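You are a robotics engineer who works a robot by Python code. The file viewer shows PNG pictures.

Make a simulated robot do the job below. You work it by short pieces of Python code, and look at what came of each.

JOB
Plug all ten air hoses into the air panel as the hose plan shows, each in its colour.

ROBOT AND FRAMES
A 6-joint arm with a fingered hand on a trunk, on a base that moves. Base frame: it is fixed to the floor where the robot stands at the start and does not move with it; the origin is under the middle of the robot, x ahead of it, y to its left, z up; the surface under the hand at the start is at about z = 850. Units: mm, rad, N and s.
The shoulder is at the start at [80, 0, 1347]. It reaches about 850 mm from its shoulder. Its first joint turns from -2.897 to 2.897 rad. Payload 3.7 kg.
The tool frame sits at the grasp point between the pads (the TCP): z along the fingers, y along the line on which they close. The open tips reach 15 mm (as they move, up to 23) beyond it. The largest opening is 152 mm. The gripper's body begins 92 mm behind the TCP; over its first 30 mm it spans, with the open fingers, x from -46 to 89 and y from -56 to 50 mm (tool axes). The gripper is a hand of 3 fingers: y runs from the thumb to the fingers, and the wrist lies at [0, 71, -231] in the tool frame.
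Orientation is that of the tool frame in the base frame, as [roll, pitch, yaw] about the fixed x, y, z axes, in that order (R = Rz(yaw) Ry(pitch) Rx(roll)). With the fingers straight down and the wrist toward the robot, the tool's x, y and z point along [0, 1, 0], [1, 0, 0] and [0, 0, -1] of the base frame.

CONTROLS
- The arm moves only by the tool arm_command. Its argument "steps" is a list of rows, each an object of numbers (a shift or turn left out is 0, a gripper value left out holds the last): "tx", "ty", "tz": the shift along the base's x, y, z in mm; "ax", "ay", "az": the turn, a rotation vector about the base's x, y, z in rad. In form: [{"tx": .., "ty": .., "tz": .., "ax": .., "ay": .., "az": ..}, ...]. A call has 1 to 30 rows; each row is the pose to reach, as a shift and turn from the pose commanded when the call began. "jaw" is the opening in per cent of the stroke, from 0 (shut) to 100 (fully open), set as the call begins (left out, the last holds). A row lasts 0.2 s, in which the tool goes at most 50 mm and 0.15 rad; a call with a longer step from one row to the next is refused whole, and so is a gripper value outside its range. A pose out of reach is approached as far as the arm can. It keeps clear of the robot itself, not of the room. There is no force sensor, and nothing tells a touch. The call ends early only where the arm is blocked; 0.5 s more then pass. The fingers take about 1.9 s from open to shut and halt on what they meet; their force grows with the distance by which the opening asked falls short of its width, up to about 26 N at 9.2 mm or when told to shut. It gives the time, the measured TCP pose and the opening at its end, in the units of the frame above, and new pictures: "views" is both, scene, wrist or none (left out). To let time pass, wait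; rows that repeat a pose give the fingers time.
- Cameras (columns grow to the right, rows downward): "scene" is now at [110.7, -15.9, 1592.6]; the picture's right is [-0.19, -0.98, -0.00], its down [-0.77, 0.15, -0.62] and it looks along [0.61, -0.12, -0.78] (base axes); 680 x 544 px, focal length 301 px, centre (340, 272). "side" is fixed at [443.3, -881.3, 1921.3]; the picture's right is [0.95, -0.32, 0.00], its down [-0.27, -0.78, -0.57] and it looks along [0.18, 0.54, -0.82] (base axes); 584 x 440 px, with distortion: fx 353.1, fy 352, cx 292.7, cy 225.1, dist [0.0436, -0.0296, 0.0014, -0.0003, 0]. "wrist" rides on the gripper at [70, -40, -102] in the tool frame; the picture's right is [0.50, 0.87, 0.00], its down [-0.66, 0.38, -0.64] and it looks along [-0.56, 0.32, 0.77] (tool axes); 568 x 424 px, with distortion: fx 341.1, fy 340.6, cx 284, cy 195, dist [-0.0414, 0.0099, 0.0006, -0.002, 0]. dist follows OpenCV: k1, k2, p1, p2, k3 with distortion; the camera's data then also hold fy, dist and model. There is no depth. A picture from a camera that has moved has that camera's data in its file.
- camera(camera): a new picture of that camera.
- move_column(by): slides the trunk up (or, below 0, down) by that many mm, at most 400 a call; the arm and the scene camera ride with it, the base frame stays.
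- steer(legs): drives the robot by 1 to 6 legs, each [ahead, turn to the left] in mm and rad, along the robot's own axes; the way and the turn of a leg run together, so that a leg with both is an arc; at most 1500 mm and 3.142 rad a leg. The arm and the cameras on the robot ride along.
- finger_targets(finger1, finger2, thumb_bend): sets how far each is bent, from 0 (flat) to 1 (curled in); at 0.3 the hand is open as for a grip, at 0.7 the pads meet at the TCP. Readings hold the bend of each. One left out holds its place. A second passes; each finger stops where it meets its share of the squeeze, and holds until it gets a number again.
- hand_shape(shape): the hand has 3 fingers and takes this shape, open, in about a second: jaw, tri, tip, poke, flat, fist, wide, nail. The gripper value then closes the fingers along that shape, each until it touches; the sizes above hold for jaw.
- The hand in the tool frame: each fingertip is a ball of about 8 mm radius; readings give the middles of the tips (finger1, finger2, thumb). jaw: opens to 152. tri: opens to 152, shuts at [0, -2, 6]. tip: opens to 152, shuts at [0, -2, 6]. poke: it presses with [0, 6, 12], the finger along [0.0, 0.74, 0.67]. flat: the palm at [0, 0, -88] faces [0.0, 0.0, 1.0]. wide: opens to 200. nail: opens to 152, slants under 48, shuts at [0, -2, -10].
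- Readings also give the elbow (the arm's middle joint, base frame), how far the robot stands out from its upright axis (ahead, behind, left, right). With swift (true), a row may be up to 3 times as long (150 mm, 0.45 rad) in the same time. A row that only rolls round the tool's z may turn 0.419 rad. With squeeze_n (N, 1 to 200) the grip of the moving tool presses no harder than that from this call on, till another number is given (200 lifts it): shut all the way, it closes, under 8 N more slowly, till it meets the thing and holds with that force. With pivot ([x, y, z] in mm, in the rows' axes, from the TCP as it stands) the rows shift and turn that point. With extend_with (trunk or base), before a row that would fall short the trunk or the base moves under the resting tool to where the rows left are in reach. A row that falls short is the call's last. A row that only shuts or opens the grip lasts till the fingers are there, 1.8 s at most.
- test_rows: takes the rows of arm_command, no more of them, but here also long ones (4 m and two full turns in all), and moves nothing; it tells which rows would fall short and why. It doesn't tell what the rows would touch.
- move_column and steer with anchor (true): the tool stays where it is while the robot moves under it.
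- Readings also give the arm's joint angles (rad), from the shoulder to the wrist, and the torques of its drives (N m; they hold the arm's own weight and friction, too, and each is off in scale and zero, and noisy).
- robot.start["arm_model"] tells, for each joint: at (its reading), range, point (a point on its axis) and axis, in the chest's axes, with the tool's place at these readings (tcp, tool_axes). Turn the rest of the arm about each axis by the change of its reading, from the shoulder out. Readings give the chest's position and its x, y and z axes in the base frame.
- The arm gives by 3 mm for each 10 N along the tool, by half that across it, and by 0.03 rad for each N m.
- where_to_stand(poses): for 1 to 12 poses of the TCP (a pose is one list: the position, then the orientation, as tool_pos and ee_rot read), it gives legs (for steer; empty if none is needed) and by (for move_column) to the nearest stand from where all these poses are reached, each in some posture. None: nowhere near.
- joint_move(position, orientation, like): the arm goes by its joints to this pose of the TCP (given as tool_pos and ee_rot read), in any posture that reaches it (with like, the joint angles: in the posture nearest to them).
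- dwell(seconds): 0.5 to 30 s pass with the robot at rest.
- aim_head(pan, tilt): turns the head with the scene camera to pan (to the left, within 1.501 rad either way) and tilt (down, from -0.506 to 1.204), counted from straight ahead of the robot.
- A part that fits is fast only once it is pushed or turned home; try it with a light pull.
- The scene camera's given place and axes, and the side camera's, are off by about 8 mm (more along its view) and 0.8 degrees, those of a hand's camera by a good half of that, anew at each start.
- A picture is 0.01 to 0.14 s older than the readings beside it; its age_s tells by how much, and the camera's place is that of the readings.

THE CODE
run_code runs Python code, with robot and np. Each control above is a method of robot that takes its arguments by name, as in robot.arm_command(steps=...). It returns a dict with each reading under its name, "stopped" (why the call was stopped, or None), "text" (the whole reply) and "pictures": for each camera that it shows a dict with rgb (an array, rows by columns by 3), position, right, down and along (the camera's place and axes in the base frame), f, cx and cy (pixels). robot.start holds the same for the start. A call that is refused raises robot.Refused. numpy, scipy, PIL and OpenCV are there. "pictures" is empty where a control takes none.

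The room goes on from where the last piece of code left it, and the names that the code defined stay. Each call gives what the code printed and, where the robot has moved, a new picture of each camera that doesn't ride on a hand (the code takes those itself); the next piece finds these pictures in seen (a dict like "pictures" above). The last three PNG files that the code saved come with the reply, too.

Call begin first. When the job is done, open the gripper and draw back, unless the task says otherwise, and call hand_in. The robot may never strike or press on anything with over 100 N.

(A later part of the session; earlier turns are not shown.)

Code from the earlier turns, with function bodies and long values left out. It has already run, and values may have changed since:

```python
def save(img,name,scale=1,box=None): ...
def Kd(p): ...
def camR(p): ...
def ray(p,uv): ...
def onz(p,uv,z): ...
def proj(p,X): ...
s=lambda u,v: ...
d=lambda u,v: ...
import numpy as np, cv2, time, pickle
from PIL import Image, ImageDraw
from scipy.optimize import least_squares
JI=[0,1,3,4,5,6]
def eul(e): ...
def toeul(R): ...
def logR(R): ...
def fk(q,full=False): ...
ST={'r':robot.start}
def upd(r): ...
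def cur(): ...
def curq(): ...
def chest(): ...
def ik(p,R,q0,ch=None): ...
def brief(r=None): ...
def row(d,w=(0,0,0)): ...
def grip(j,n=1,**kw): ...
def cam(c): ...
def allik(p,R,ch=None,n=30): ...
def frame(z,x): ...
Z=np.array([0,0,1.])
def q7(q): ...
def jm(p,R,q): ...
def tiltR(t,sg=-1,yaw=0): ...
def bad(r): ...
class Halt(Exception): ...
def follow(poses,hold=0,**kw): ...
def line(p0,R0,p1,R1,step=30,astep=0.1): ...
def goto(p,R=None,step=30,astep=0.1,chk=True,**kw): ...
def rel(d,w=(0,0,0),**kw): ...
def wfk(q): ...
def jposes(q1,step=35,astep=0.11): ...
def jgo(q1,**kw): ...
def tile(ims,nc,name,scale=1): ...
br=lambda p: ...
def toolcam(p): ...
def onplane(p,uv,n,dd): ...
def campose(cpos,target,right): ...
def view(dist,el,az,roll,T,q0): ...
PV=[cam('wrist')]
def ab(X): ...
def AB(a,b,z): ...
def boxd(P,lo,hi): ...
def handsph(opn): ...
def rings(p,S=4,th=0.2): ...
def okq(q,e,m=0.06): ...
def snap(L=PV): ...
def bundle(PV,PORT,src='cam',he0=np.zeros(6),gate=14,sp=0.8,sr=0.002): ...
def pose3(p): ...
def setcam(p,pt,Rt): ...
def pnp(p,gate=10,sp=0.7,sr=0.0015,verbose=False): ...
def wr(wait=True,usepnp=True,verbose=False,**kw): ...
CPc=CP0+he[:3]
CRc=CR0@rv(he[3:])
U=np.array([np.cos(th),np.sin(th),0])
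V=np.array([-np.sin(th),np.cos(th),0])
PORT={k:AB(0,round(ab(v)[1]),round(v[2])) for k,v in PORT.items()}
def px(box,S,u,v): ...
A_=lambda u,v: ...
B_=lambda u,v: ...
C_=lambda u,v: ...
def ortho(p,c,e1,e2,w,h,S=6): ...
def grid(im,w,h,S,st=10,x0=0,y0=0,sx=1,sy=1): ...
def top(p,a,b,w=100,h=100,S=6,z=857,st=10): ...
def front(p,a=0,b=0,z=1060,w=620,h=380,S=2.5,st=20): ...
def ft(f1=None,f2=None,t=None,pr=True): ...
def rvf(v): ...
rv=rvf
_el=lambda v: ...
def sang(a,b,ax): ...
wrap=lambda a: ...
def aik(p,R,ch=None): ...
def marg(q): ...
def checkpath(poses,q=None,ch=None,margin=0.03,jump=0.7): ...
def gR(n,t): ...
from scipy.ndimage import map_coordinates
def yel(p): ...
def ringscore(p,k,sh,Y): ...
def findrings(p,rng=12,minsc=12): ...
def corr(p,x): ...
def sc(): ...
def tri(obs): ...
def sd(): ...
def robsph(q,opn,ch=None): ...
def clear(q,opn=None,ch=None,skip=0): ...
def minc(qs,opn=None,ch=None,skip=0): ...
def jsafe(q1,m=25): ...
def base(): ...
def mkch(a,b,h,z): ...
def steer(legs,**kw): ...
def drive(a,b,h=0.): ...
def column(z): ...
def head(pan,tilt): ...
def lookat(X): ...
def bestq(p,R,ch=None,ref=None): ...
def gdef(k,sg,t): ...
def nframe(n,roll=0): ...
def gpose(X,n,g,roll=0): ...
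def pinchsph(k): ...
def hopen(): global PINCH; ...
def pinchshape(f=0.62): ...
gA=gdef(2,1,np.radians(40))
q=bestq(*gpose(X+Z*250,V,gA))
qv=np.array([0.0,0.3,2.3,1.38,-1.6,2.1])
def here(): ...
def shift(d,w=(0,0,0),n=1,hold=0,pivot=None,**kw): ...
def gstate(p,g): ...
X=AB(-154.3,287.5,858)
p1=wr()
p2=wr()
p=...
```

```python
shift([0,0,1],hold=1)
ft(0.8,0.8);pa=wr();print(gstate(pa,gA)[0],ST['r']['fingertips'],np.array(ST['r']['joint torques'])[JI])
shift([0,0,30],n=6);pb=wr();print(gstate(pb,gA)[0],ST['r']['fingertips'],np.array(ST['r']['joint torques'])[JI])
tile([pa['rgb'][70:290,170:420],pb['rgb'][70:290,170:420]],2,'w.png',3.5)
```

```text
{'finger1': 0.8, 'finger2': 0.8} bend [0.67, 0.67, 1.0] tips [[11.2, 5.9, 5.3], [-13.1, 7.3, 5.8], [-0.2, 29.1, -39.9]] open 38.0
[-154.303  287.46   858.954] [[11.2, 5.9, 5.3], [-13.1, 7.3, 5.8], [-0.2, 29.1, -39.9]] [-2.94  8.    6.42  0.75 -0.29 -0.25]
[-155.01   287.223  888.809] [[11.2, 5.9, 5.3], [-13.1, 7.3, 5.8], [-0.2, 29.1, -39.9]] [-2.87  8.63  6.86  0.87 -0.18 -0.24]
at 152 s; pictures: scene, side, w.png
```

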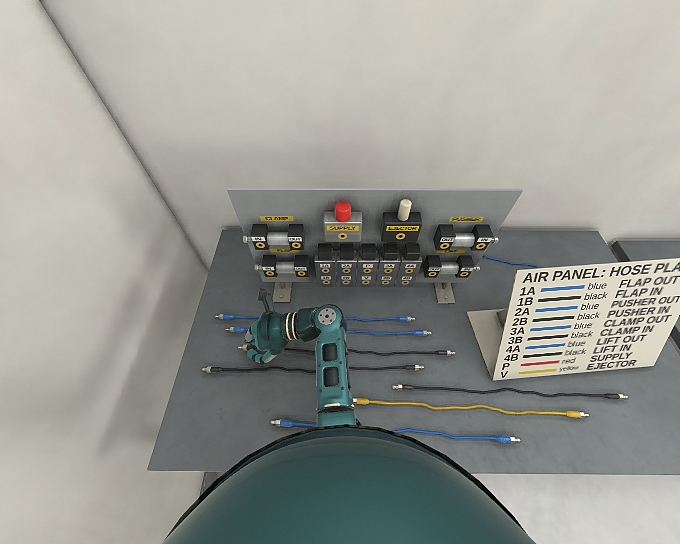

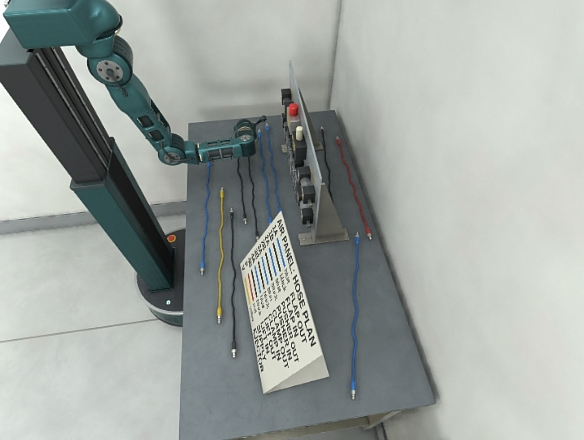

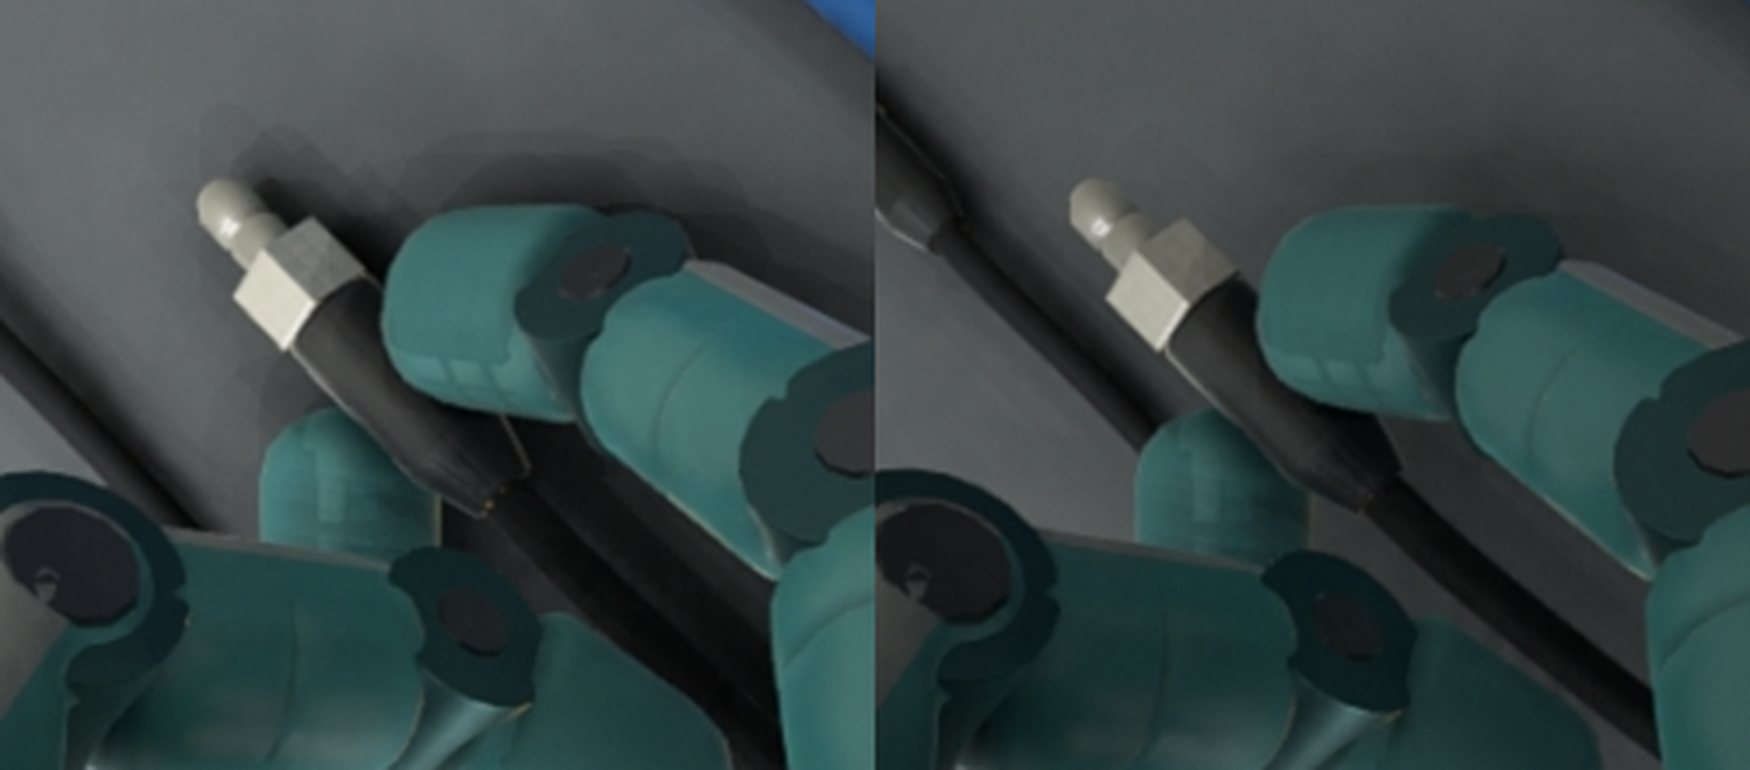

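```python
lib10=r'''
from scipy.ndimage import gaussian_filter, binary_dilation
DIM=dict(Ln=12.,rn=3.7,Lh=9.5,Rh=7.6,rs=6.5,Ls=31.5,Lc=39.5,rc=4.2)
def basis(d):
    d=d/np.linalg.norm(d);e=np.cross(d,[0.3,0.9,0.1] if abs(d@[0.3,0.9,0.1])<0.8 else [0.9,-0.3,0.2]);e/=np.linalg.norm(e);return np.array([e,np.cross(d,e),d]).T
def plug_edges(Cl,D):
    # plug frame: origin hex front face, z to the tip. returns points, tangents, group, visible
    P=[];T=[];Gp=[];Vs=[]
    rho=np.hypot(Cl[0],Cl[1]);ph0=np.arctan2(Cl[1],Cl[0])
    def rev(s,r,dr,g):
        c=(r+dr*(Cl[2]-s))/rho
        for sg in(1,-1):
            ph=ph0+sg*np.arccos(np.clip(c,-1,1));X=np.array([r*np.cos(ph),r*np.sin(ph),s]);n=np.array([np.cos(ph),np.sin(ph),-dr])
            t=np.cross(n,X-Cl);P.append(X);T.append(t/np.linalg.norm(t));Gp.append(g);Vs.append(abs(c)<1)
    for s in(4.,D['Ln']-4.6,D['Ln']-4): rev(s,D['rn']-(0.15 if s<5 else 0),0,0)
    c0=np.array([0,0,D['Ln']-D['rn']-0.1]);v=c0-Cl;v/=np.linalg.norm(v);e1=np.array([0,0,1.])-v*v[2];e1/=np.linalg.norm(e1);e2=np.cross(v,e1)
    for a in np.linspace(-1.4,1.4,11):
        P.append(c0+D['rn']*(np.cos(a)*e1+np.sin(a)*e2));T.append(-np.sin(a)*e1+np.cos(a)*e2);Gp.append(0);Vs.append(True)
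    an=np.arange(7)*np.pi/3;H=np.stack([np.cos(an),np.sin(an),0*an],1)*D['Rh'];fv=[]
    for i in range(6):
        m=(H[i]+H[i+1])/2;n=m/np.linalg.norm(m);w=Cl-m-[0,0,-5];fv.append(n@w/np.linalg.norm(w))
    for i in range(6):
        for f in(0.2,0.4,0.6,0.8):
            P.append(H[i]+[0,0,-D['Lh']*f]);T.append([0,0,1.]);Gp.append(1);Vs.append(max(fv[i],fv[i-1])>0.15 and abs(fv[i])>0.08 and abs(fv[i-1])>0.08)
            X=H[i]+(H[i+1]-H[i])*f;t=(H[i+1]-H[i])/D['Rh']
            P.append(X);T.append(t);Gp.append(1);Vs.append(fv[i]>0.25)
    for a in np.linspace(-0.9,0.9,7):
        ph=ph0+a;P.append([D['rs']*np.cos(ph),D['rs']*np.sin(ph),-D['Lh']]);T.append([-np.sin(ph),np.cos(ph),0]);Gp.append(2);Vs.append(True)
    for s in np.linspace(-D['Lh']-2.5,-D['Ls']+1.5,10): rev(s,D['rs'],0,2)
    for f in(0.25,0.5,0.75): rev(-D['Ls']-(D['Lc']-D['Ls'])*f,D['rs']+(D['rc']-D['rs'])*f,(D['rs']-D['rc'])/(D['Lc']-D['Ls']),3)
    return np.array(P,float),np.array(T,float),np.array(Gp),np.array(Vs)
def prj(K,dd,Xc):
    x=Xc[:,0]/Xc[:,2];y=Xc[:,1]/Xc[:,2];r2=x*x+y*y;k=1+dd[0]*r2+dd[1]*r2*r2
    return np.stack([K[0,0]*(x*k+2*dd[2]*x*y+dd[3]*(r2+2*x*x))+K[0,2],K[1,1]*(y*k+dd[2]*(r2+2*y*y)+2*dd[3]*x*y)+K[1,2]],1)
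def prep(p):
    if 'g' not in p:
        im=p['rgb'].astype(np.float32);p['g']=gaussian_filter(np.sqrt(im+8)*16,(0.6,0.6,0))
        b=gaussian_filter(im,(1,1,0));teal=(b[...,1]>b[...,0]*1.3+4)&(b[...,1]>b[...,2]*0.85)
        p['teal']=binary_dilation(teal,iterations=2)
    return p
def edge_uv(p,c,Rp,D):
    P,T,Gp,Vs=plug_edges(Rp.T@(p['position']-c),D);K,dd=Kd(p);Rc=camR(p)
    uv=prj(K,dd,(P@Rp.T+c-p['position'])@Rc);u2=prj(K,dd,((P+0.2*T)@Rp.T+c-p['position'])@Rc)-uv
    n=np.stack([-u2[:,1],u2[:,0]],1);n/=np.linalg.norm(n,axis=1)[:,None]+1e-9
    return uv,n,Gp,Vs
def edge_search(p,uv,n,Vs,rng):
    ts=np.arange(-rng-.5,rng+.51,.25);Q=uv[:,None]+ts[None,:,None]*n[:,None];tn=np.stack([n[:,1],-n[:,0]],1)[:,None]
    I=np.stack([sum(map_coordinates(p['g'][...,k],[(Q+o*tn)[...,1],(Q+o*tn)[...,0]],order=1,mode='nearest') for o in(-1,0,1))/3 for k in range(3)],-1)
    Gm=np.linalg.norm(I[:,4:]-I[:,:-4],axis=2)/1.732;t=ts[2:-2]
    W=np.minimum(Gm,25)+0.1*Gm;W=W*np.exp(-0.5*(t/rng)**2);j=W.argmax(1);ar=np.arange(len(j))
    for _ in range(3):
        jj=np.clip(j,1,len(t)-2);j=np.where(Gm[ar,jj+1]>Gm[ar,jj],jj+1,np.where(Gm[ar,jj-1]>Gm[ar,jj],jj-1,jj))
    gm=Gm[ar,j];w=np.maximum(Gm-0.6*gm[:,None],0)*(np.abs(t[None]-t[j][:,None])<1.3);off=(w@t)/(w.sum(1)+1e-9)
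    h,wd=p['teal'].shape;ui=np.round(uv).astype(int);ins=(ui[:,0]>2)&(ui[:,0]<wd-3)&(ui[:,1]>2)&(ui[:,1]<h-3)
    ok=Vs&ins&~p['teal'][np.clip(ui[:,1],0,h-1),np.clip(ui[:,0],0,wd-1)]
    return off,gm,ok
def plugfit(p,c,Rp,prior,D=None,rngs=(6,4,3,2,1.5),fitdim=None):
    D=dict(D or DIM);prep(p);fd=fitdim or []
    for rng in rngs:
        uv,n,Gp,Vs=edge_uv(p,c,Rp,D);off,gm,ok=edge_search(p,uv,n,Vs,rng);w=ok*np.clip((gm-2)/8,0,1);tg=uv+off[:,None]*n
        def f(x):
            D2=dict(D);D2.update({k:D[k]+v for k,v in zip(fd,x[6:])});c2=c+x[:3];R2=Rp@rv(x[3:6])
            e=((edge_uv(p,c2,R2,D2)[0]-tg)*n).sum(1)/(0.25*rng)
            return np.r_[w*np.sign(e)*np.sqrt(np.log1p(e*e)),prior(c2,R2),[(D2[k]-DIM[k])/1. for k in fd]]
        s_=least_squares(f,np.zeros(6+len(fd)),x_scale=np.r_[1,1,1,.03,.03,.1,np.ones(len(fd))],max_nfev=8,diff_step=None);x=s_.x
        c=c+x[:3];Rp=Rp@rv(x[3:6]);D.update({k:D[k]+v for k,v in zip(fd,x[6:])})
    uv,n,Gp,Vs=edge_uv(p,c,Rp,D);off,gm,ok=edge_search(p,uv,n,Vs,1.5)
    q=(np.clip((gm-2)/8,0,1)*np.exp(-0.5*(off/0.6)**2))
    return dict(c=c,R=Rp,d=Rp[:,2],D=D,score=(q*ok).sum()/max(ok.sum(),40),n=int(ok.sum()),sg=[round(float((q*ok)[Gp==g].sum()/max((ok&(Gp==g)).sum(),1)),2) for g in range(4)])
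def plugmulti(p,c,d,prior,rolls=(0,20,40),**kw):
    return max((plugfit(p,c,basis(d)@rv([0,0,np.radians(a)]),prior,**kw) for a in rolls),key=lambda r:r['score'])
def overlay(p,f,S=5,half=75,extra=()):
    uv,n,Gp,Vs=edge_uv(p,f['c'],f['R'],f['D']);m=proj(p,f['c']-8*f['d'])[0];x0,y0=int(m[0]-half),int(m[1]-half)
    I=Image.fromarray((255*(p['rgb']/255.)**0.8).astype(np.uint8)).crop((x0,y0,x0+2*half,y0+2*half)).resize((2*half*S,2*half*S),Image.BICUBIC);dr=ImageDraw.Draw(I)
    for pts,col in[(uv[Vs],'red')]+[(proj(p,e),'lime') for e in extra]:
        for u,v in (pts-[x0,y0]+.5)*S: dr.ellipse([u-1.5,v-1.5,u+1.5,v+1.5],fill=col)
    return np.array(I)
def intool(p):
    prep(p);q=dict(p);q.update(position=CPc,right=CRc[:,0],down=CRc[:,1],along=CRc[:,2]);return q
'''
open('lib10.py','w').write(lib10); exec(lib10)
t0=time.time();out=[]
tp=lambda c,R:np.r_[(c[2]-857)/0.1,R[2,2]/0.005]
for p_ in(p1,p2,pa):
    f=plugmulti(p_,AB(-154.3,311.7,857),V,tp,fitdim=list(DIM));print(ab(f['c']),f['d']@U,f['score'],f['sg'],{k:round(v,2) for k,v in f['D'].items()});out.append(overlay(p_,f,4))
print(time.time()-t0);tile(out,3,'a.png')
# height of a plug's axis from the well-posed far views
for i in(0,4,6,11):
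    print(i,[ (z,ab(plugmulti(PV[i],AB(-98.5,-168,z),-V,lambda c,R:np.r_[(c[2]-z)/0.1,R[2,2]/0.005],rngs=(2,1.5,1.5))['c'])[:2]) for z in(856,858,860)])
```

```text
[-155.019  310.398  856.998] -0.01701762279136723 0.8859862001980284 [0.88, 0.86, 0.98, 0.65] {'Ln': np.float64(13.6), 'rn': np.float64(3.46), 'Lh': np.float64(9.95), 'Rh': np.float64(6.63), 'rs': np.float64(6.95), 'Ls': np.float64(30.58), 'Lc': np.float64(39.25), 'rc': np.float64(3.62)}
[-154.14   309.493  856.999] -0.008385044814559543 0.9004728070678181 [0.8, 0.92, 0.96, 0.86] {'Ln': np.float64(14.0), 'rn': np.float64(3.54), 'Lh': np.float64(9.34), 'Rh': np.float64(7.67), 'rs': np.float64(6.75), 'Ls': np.float64(30.49), 'Lc': np.float64(39.4), 'rc': np.float64(3.91)}
[-154.758  311.288  857.   ] -0.010675495897298973 0.8898101084481765 [0.82, 0.9, 0.95, 0.99] {'Ln': np.float64(13.6), 'rn': np.float64(3.52), 'Lh': np.float64(9.78), 'Rh': np.float64(6.75), 'rs': np.float64(6.7), 'Ls': np.float64(31.2), 'Lc': np.float64(39.42), 'rc': np.float64(3.95)}
14.99498462677002
0 [(856, array([ -97.996, -166.933])), (858, array([ -99.239, -166.068])), (860, array([-100.254, -165.298]))]
4 [(856, array([ -98.651, -166.873])), (858, array([ -99.519, -166.397])), (860, array([-100.409, -165.922]))]
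6 [(856, array([ -99.02 , -167.007])), (858, array([ -99.634, -166.271])), (860, array([-100.324, -165.5  ]))]
11 [(856, array([ -97.981, -167.13 ])), (858, array([ -98.94 , -166.202])), (860, array([-100.02 , -165.271]))]
at 152 s; pictures: a.png
```

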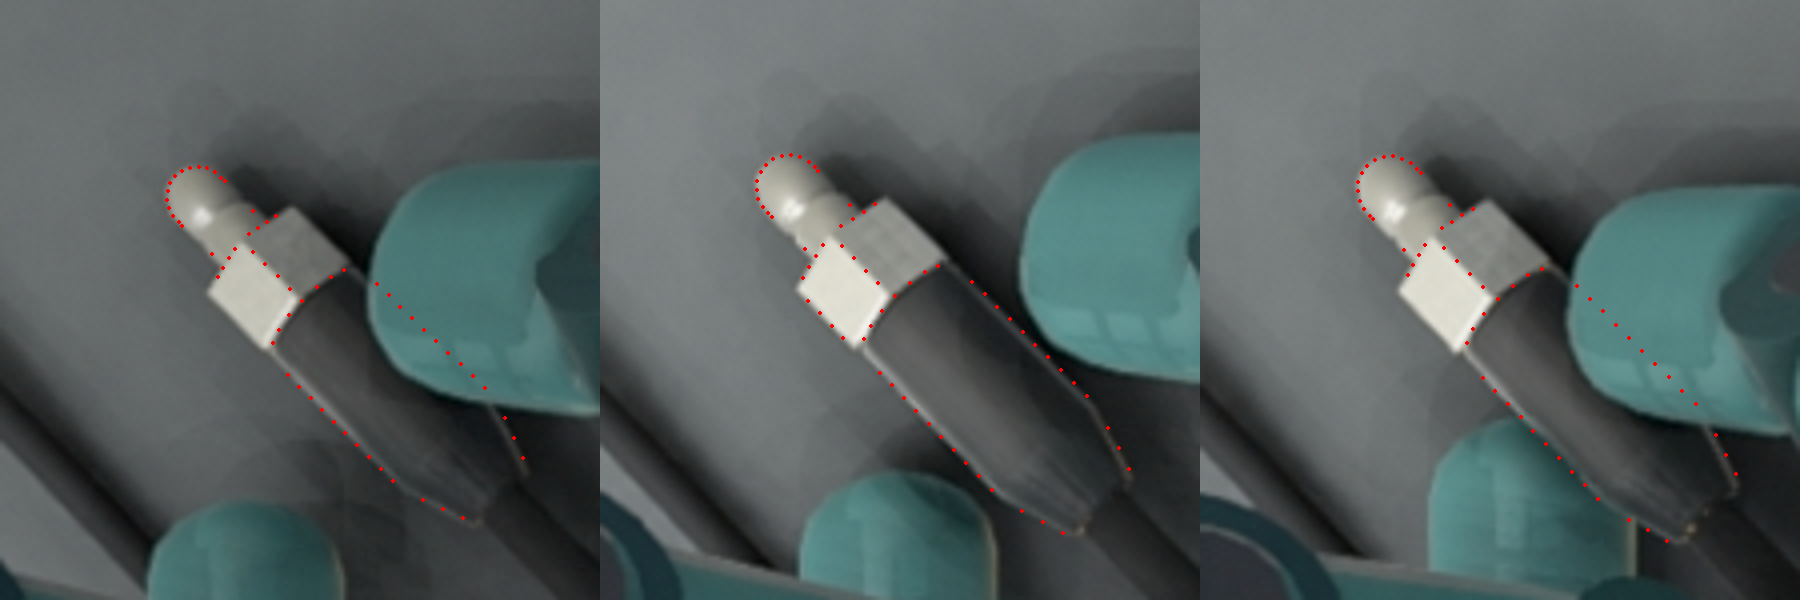

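```python
lib10=lib10.replace("Vs.append(max(fv[i],fv[i-1])>0.15 and abs(fv[i])>0.08 and abs(fv[i-1])>0.08)","Vs.append(max(fv[i],fv[i-1])>0.2)")
open('lib10.py','w').write(lib10); exec(lib10)
DIM=dict(Ln=13.8,rn=3.55,Lh=9.5,Rh=7.8,rs=6.75,Ls=30.7,Lc=39.4,rc=4.0)
out=[];Ds=[]
for p_ in(p1,p2,p,pa):
    f=plugmulti(p_,AB(-154.3,310,857),V,tp,fitdim=list(DIM),rngs=(4,3,2,1.5,1.5),rolls=(0,30));print(ab(f['c']),f['d']@U,f['score'],f['sg'],np.array(list(f['D'].values())));out.append(overlay(p_,f,6,60));Ds.append(list(f['D'].values()))
tile(out,2,'a.png')
```

```text
[-155.032  309.946  856.998] -0.017390944849962123 0.9077311506231975 [0.88, 0.94, 0.98, 0.66] [14.077  3.444  9.497  7.673  6.938 29.962 39.2    3.513]
[-154.124  309.441  856.999] -0.008506745307376289 0.903663550026154 [0.8, 0.93, 0.96, 0.87] [14.08   3.537  9.304  7.755  6.757 30.23  39.385  3.952]
[-154.132  309.287  856.999] -0.011133562479685442 0.9020065652142191 [0.76, 0.93, 0.96, 0.96] [14.111  3.525  9.367  7.715  6.762 30.292 39.377  3.926]
[-154.751  310.872  856.999] -0.011144034724300008 0.905813711904382 [0.82, 0.93, 0.95, 0.99] [14.038  3.511  9.377  7.634  6.714 30.538 39.355  3.862]
at 152 s; pictures: a.png
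```

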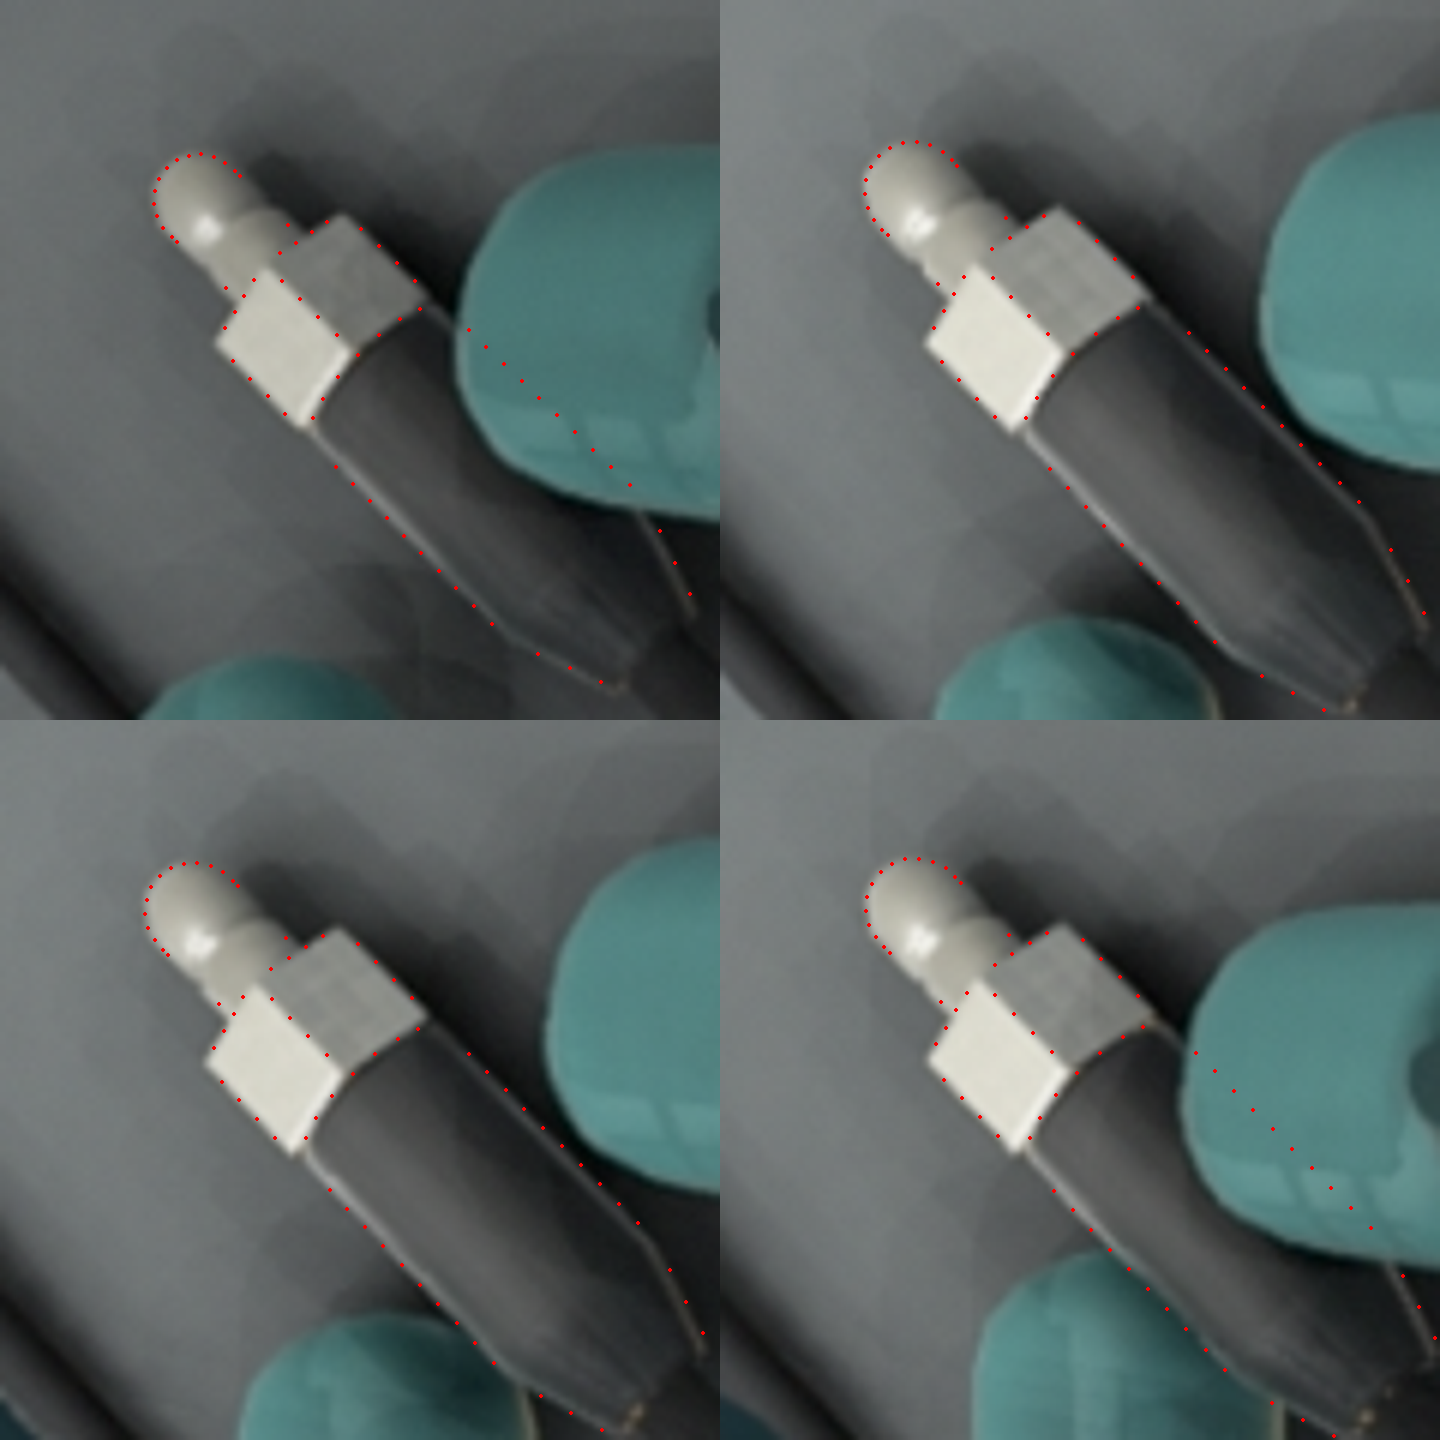

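```python
DIM=dict(Ln=14.1,rn=3.52,Lh=9.4,Rh=7.72,rs=6.75,Ls=30.3,Lc=39.4,rc=3.9)
HP={}
def inhand(p,g=None,fresh=False,pr=True,**kw):
    g=g or gA;T=np.array(p['st']['fingertips'])[:2];m=T.mean(0);ex=np.array([1.,0,0])
    def prior(c,R):
        d=R[:,2];w=c-m;w=w-d*(w@d);up=np.cross(d,ex)*np.sign(np.cross(g['d'],ex)@g['up'])
        return np.r_[w[0]/0.5,(w@up+1.5)/2,d[0]/0.06,(d@g['up'])/0.4]
    pt=intool(p)
    if fresh or 'f' not in HP: f=plugmulti(pt,m+g['d']*23-g['up']*1.5,g['d'],prior,**kw)
    else:
        f=plugfit(pt,HP['f']['c'],HP['f']['R'],prior,rngs=(4,2,1.5,1.5))
        if f['score']<0.7:
            f=max([f,plugmulti(pt,HP['f']['c'],HP['f']['d'],prior,rngs=(10,6,4,3,2,1.5))],key=lambda r:r['score'])
    HP['f']=f;d=f['d'];w=f['c']-m
    f['ov']=overlay(pt,f,5,65)
    if pr: print('inhand c',f['c'],'ahead %.1f pitch %.1f yaw %.1f'%(w@d,np.degrees(np.arcsin(d@g['up'])),np.degrees(d[0])),'off',w-d*(w@d),'score %.2f'%f['score'],f['sg'])
    return f
f=inhand(pa,fresh=True);print(ab(pa['tp']+pa['tR']@f['c']));f=inhand(pb)
rel([0,0,80]);column(1470);p=wr();f=inhand(p);save(f['ov'],'a.png');brief()
for a in(-25,-60,-100,-150,-200):
    print(a,aik(*gpose(PORT['FI']+U*a,U,gA)))
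```

```text
inhand c [-0.752 -8.415 23.158] ahead 22.8 pitch 0.0 yaw -0.4 off [0.373 2.474 2.957] score 0.90 [0.82, 0.93, 0.95, 0.97]
[-155.113  311.141  856.454]
inhand c [-1.259 -8.613 23.561] ahead 23.1 pitch 1.4 yaw -0.3 off [-0.169  2.867  3.593] score 0.73 [0.6, 0.85, 0.94, 0.15]
inhand c [ -1.511 -10.253  21.933] ahead 22.9 pitch 8.8 yaw -0.8 off [-0.242  2.741  4.523] score 0.69 [0.7, 0.72, 0.67, 0.62]
t 154.7 pos [649.1, 303.4, 1048.7] rot [-2.441, 0.001, -0.184] open 38.0 q [-0.075  0.101  1.778  1.379 -1.548  1.89 ] chestz 1469.3 stop None
-25 [array([-0.615,  0.048,  1.678, -1.096, -0.702, -2.039]), array([-0.615,  0.048,  1.678,  2.045,  0.702,  1.103])]
-60 [array([-0.686, -0.033,  1.771, -1.131, -0.77 , -2.008]), array([-0.686, -0.033,  1.771,  2.011,  0.77 ,  1.134])]
-100 [array([-0.785, -0.119,  1.859, -1.182, -0.861, -1.957]), array([-0.785, -0.119,  1.859,  1.96 ,  0.861,  1.184])]
-150 [array([-0.944, -0.214,  1.946, -1.254, -1.005, -1.881]), array([-0.944, -0.214,  1.946,  1.888,  1.005,  1.261])]
-200 [array([-1.148, -0.287,  2.005, -1.321, -1.195, -1.803]), array([-1.148, -0.287,  2.005,  1.821,  1.194,  1.339])]
at 155 s; pictures: scene, side, a.png
```

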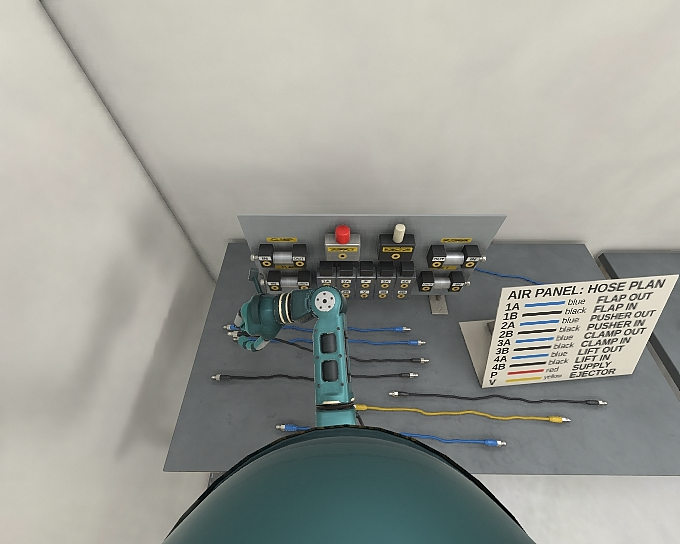

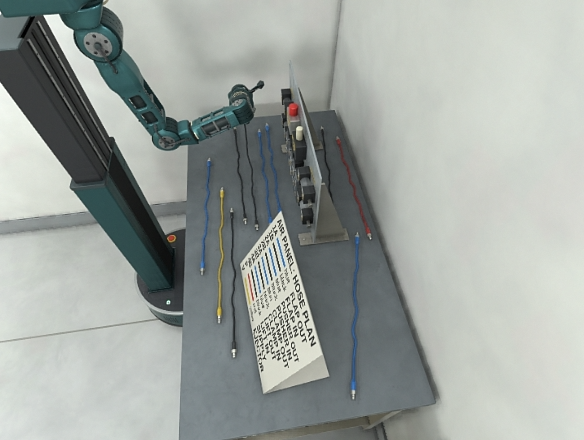

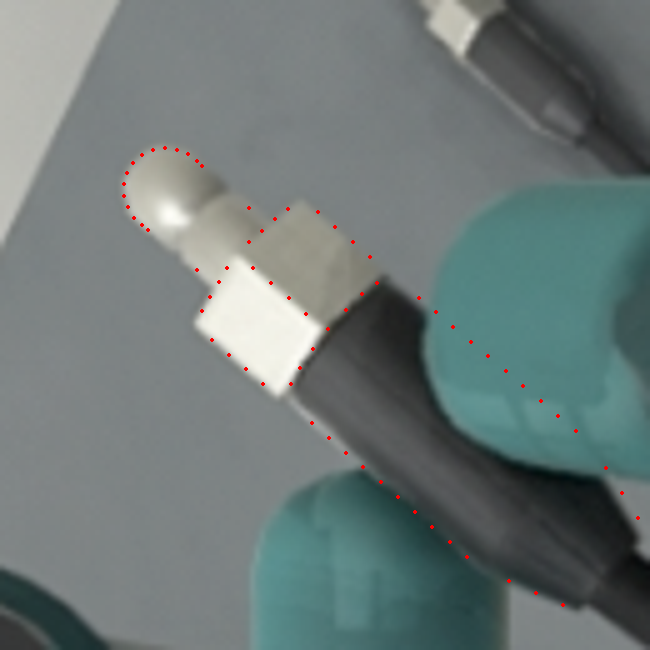

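```python
ovs=[]
for i in range(3):
    upd(robot.dwell(seconds=2));p=wr(False);f=inhand(p);ovs.append(f['ov']);print(ST['r']['fingertips'])
tile(ovs,3,'a.png');save(p,'w.png',2)
save(top(sc(),-180,0,1200,560,1.2,857,50),'b.png')
```

```text
inhand c [ -1.505 -10.284  21.881] ahead 22.9 pitch 8.9 yaw -0.8 off [-0.236  2.724  4.514] score 0.69 [0.7, 0.71, 0.67, 0.63]
[[11.2, 5.9, 5.3], [-13.1, 7.3, 5.8], [-0.2, 29.1, -39.9]]
inhand c [ -1.524 -10.277  21.892] ahead 22.9 pitch 8.9 yaw -0.8 off [-0.242  2.729  4.519] score 0.69 [0.69, 0.72, 0.67, 0.63]
[[11.2, 5.9, 5.3], [-13.1, 7.3, 5.8], [-0.2, 29.1, -39.9]]
inhand c [ -1.52  -10.281  21.876] ahead 22.9 pitch 8.9 yaw -0.8 off [-0.234  2.722  4.51 ] score 0.69 [0.69, 0.72, 0.67, 0.62]
[[11.2, 5.9, 5.3], [-13.1, 7.3, 5.8], [-0.2, 29.1, -39.9]]
at 162 s; pictures: scene, side, a.png, w.png, b.png
```

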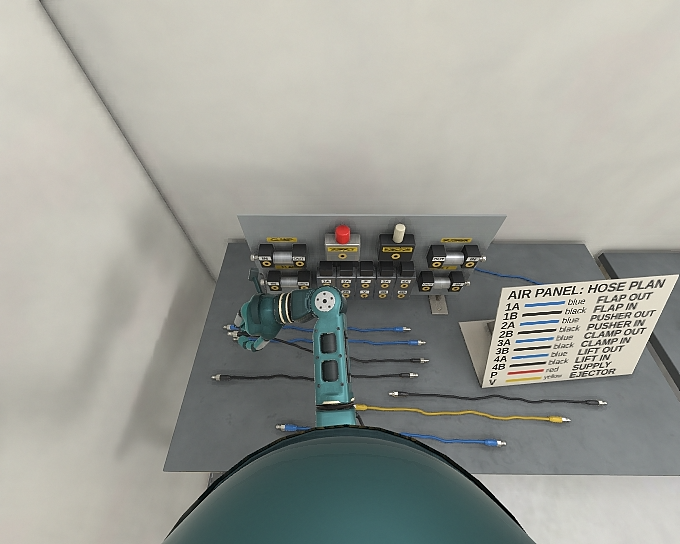

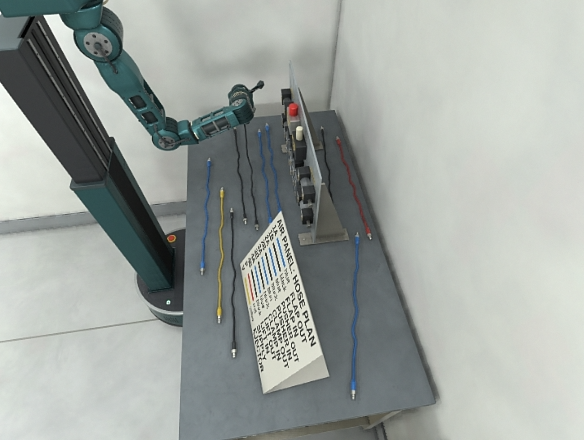

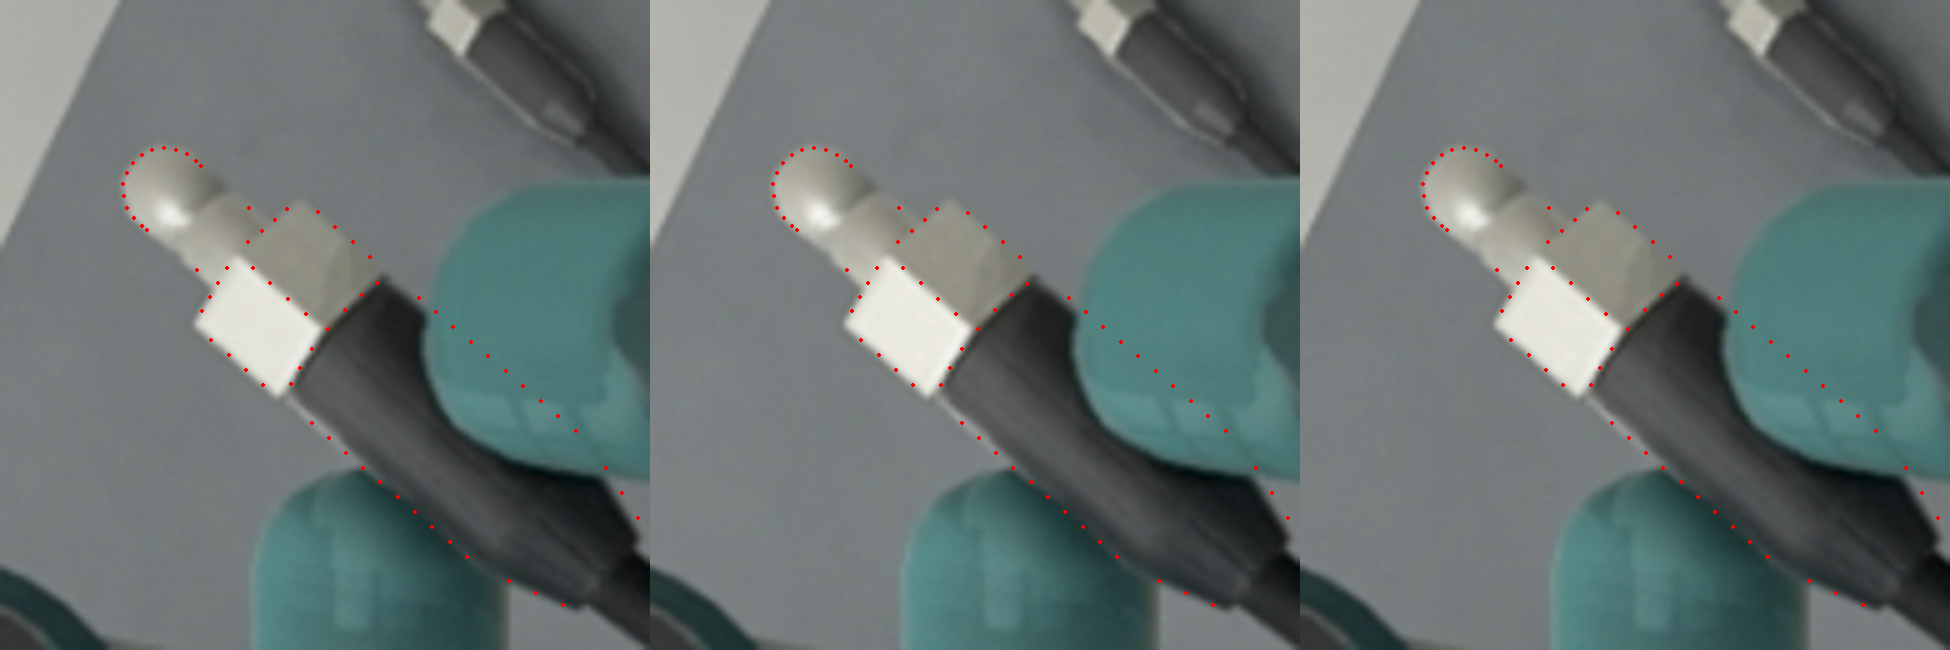

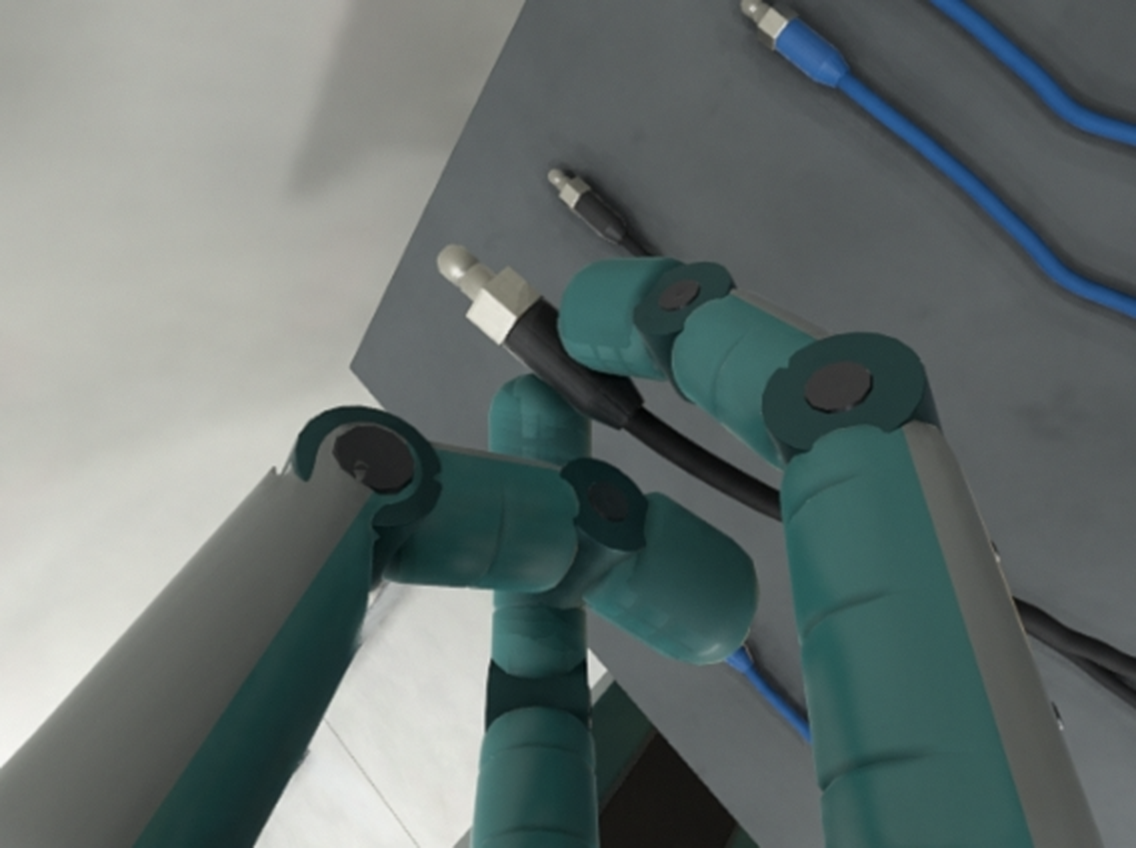

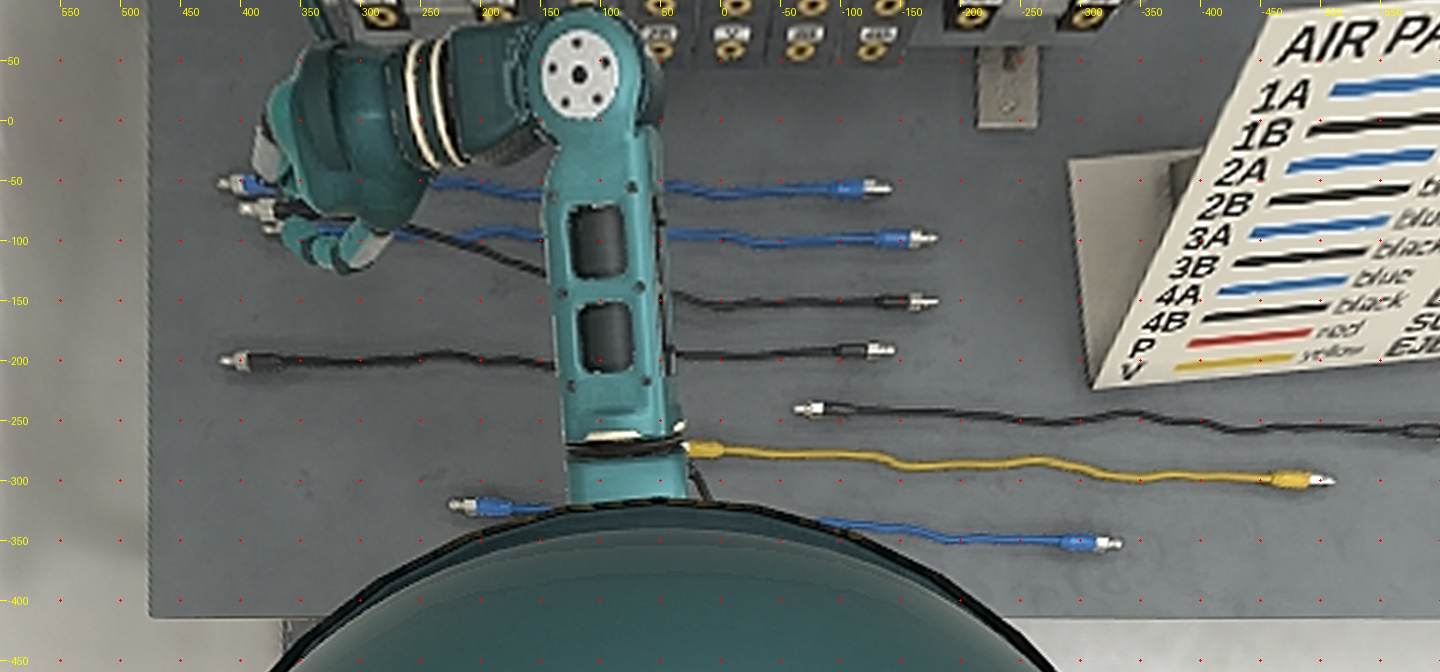

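```python
lib11=r'''
def hand_for(f,tip,n=None,roll=0):
    # tool pose that puts the nipple's tip at tip, plug along n
    n=U if n is None else n;d=f['d'];l=np.array([-1.,0,0]);l=l-d*(l@d);l/=np.linalg.norm(l)
    if np.cross(d,l)@gA['up']<0: l=-l
    F=np.array([d,l,np.cross(d,l)]).T;R=nframe(n,roll)@F.T
    return np.array(tip,float)-R@(f['c']+d*DIM['Ln']),R
def plugworld(p,f): return p['tp']+p['tR']@(f['c']+f['d']*DIM['Ln']),p['tR']@f['d']
def pathinfo(qs,f=None,ch=None):
    cp,cR=ch if ch is not None else chest()
    for q in qs:
        p,R=fk(q);p=cR@p+cp;R=cR@R;d=R@(f['d'] if f else gA['d']);t=ab(p+R@gA['G']+37*d)
        print(t.round(0),'yaw %.0f pitch %.0f roll %.0f'%(np.degrees(np.arctan2(d@V,d@U)),np.degrees(np.arcsin(d[2])),np.degrees(np.arcsin(R[2,0]))),'q',q.round(2),'clr %.0f %s'%minc([q],None,ch))
'''
open('lib11.py','w').write(lib11); exec(lib11)
lib10b=r'''
def inhand(p,g=None,fresh=False,pr=True,**kw):
    g=g or gA;T=np.array(p['st']['fingertips'])[:2];m=T.mean(0);ex=np.array([1.,0,0])
    def prior(c,R):
        d=R[:,2];w=c-m;w=w-d*(w@d);up=np.cross(d,ex)*np.sign(np.cross(g['d'],ex)@g['up'])
        return np.r_[w[0]/0.5,(w@up+3.5)/2,d[0]/0.06,(d@g['up'])/0.4]
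    pt=intool(p);fd=['rs','rc']
    if fresh or 'f' not in HP: f=plugmulti(pt,m+g['d']*23-g['up']*3.5,g['d'],prior,fitdim=fd,**kw)
    else:
        f=plugfit(pt,HP['f']['c'],HP['f']['R'],prior,rngs=(4,2,1.5,1.5),fitdim=fd)
        if f['score']<0.65:
            f=max([f,plugmulti(pt,HP['f']['c'],HP['f']['d'],prior,rngs=(10,6,4,3,2,1.5),fitdim=fd)],key=lambda r:r['score'])
    HP['f']=f;d=f['d'];w=f['c']-m
    f['ov']=overlay(pt,f,5,65);o=w-d*(w@d)
    if pr: print('inhand c',f['c'].round(1),'ahead %.1f pitch %.1f yaw %.1f offx %.1f offup %.1f'%(w@d,np.degrees(np.arcsin(d@g['up'])),np.degrees(d[0]),o[0],o@g['up']),'rs %.2f score %.2f'%(f['D']['rs'],f['score']),f['sg'])
    return f
'''
exec(lib10b);f=inhand(p)
steer([[-70,0]]);print(base())
hp=hand_for(f,PORT['FI']-U*60);print(aik(*hp),aik(*hand_for(f,PORT['FI']+U*14)))
q1=[q for q in aik(*hp) if q[4]>0][0];q0=curq()
pathinfo([q0+(q1-q0)*a for a in np.linspace(0,1,11)],f)
```

```text
inhand c [ -1.5 -10.3  21.8] ahead 23.0 pitch 8.0 yaw -0.8 offx -0.2 offup -4.7 rs 6.10 score 0.75 [0.68, 0.67, 0.89, 0.95]
(np.float64(-632.4181221966411), np.float64(59.119167065091055), np.float64(0.007989914693098399), np.float64(1470.2))
[array([-0.586,  0.106,  1.717, -0.832, -0.826, -2.289]), array([-0.586,  0.106,  1.717,  2.309,  0.826,  0.853])] [array([-0.482,  0.295,  1.455, -0.792, -0.701, -2.313]), array([-0.482,  0.295,  1.455,  2.349,  0.701,  0.828])]
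[-225.  324. 1045.] yaw 91 pitch 8 roll 0 q [-0.08  0.1   1.78  1.38 -1.55  1.89] clr 134 panel
[-180.  355. 1084.] yaw 85 pitch 17 roll 6 q [-0.13  0.1   1.77  1.47 -1.31  1.79] clr 113 panel
[-137.  372. 1122.] yaw 77 pitch 25 roll 9 q [-0.18  0.1   1.77  1.57 -1.07  1.68] clr 101 panel
[ -97.  374. 1153.] yaw 68 pitch 32 roll 9 q [-0.23  0.1   1.76  1.66 -0.84  1.58] clr 88 panel
[ -61.  364. 1173.] yaw 56 pitch 37 roll 6 q [-0.28  0.1   1.75  1.75 -0.6   1.48] clr 61 panel
[ -31.  345. 1177.] yaw 43 pitch 39 roll 2 q [-0.33  0.1   1.75  1.84 -0.36  1.37] clr 36 panel
[  -9.  322. 1164.] yaw 30 pitch 36 roll -2 q [-0.38  0.1   1.74  1.94 -0.12  1.27] clr 20 panel
[   1.  298. 1136.] yaw 19 pitch 31 roll -4 q [-0.43  0.1   1.74  2.03  0.11  1.16] clr 17 panel
[  -4.  276. 1095.] yaw 10 pitch 22 roll -5 q [-0.48  0.1   1.73  2.12  0.35  1.06] clr 27 panel
[ -24.  258. 1048.] yaw 4 pitch 12 roll -4 q [-0.54  0.11  1.72  2.22  0.59  0.96] clr 52 panel
[-61. 244. 999.] yaw -0 pitch -0 roll -0 q [-0.59  0.11  1.72  2.31  0.83  0.85] clr 89 panel
at 164 s; pictures: scene, side
```

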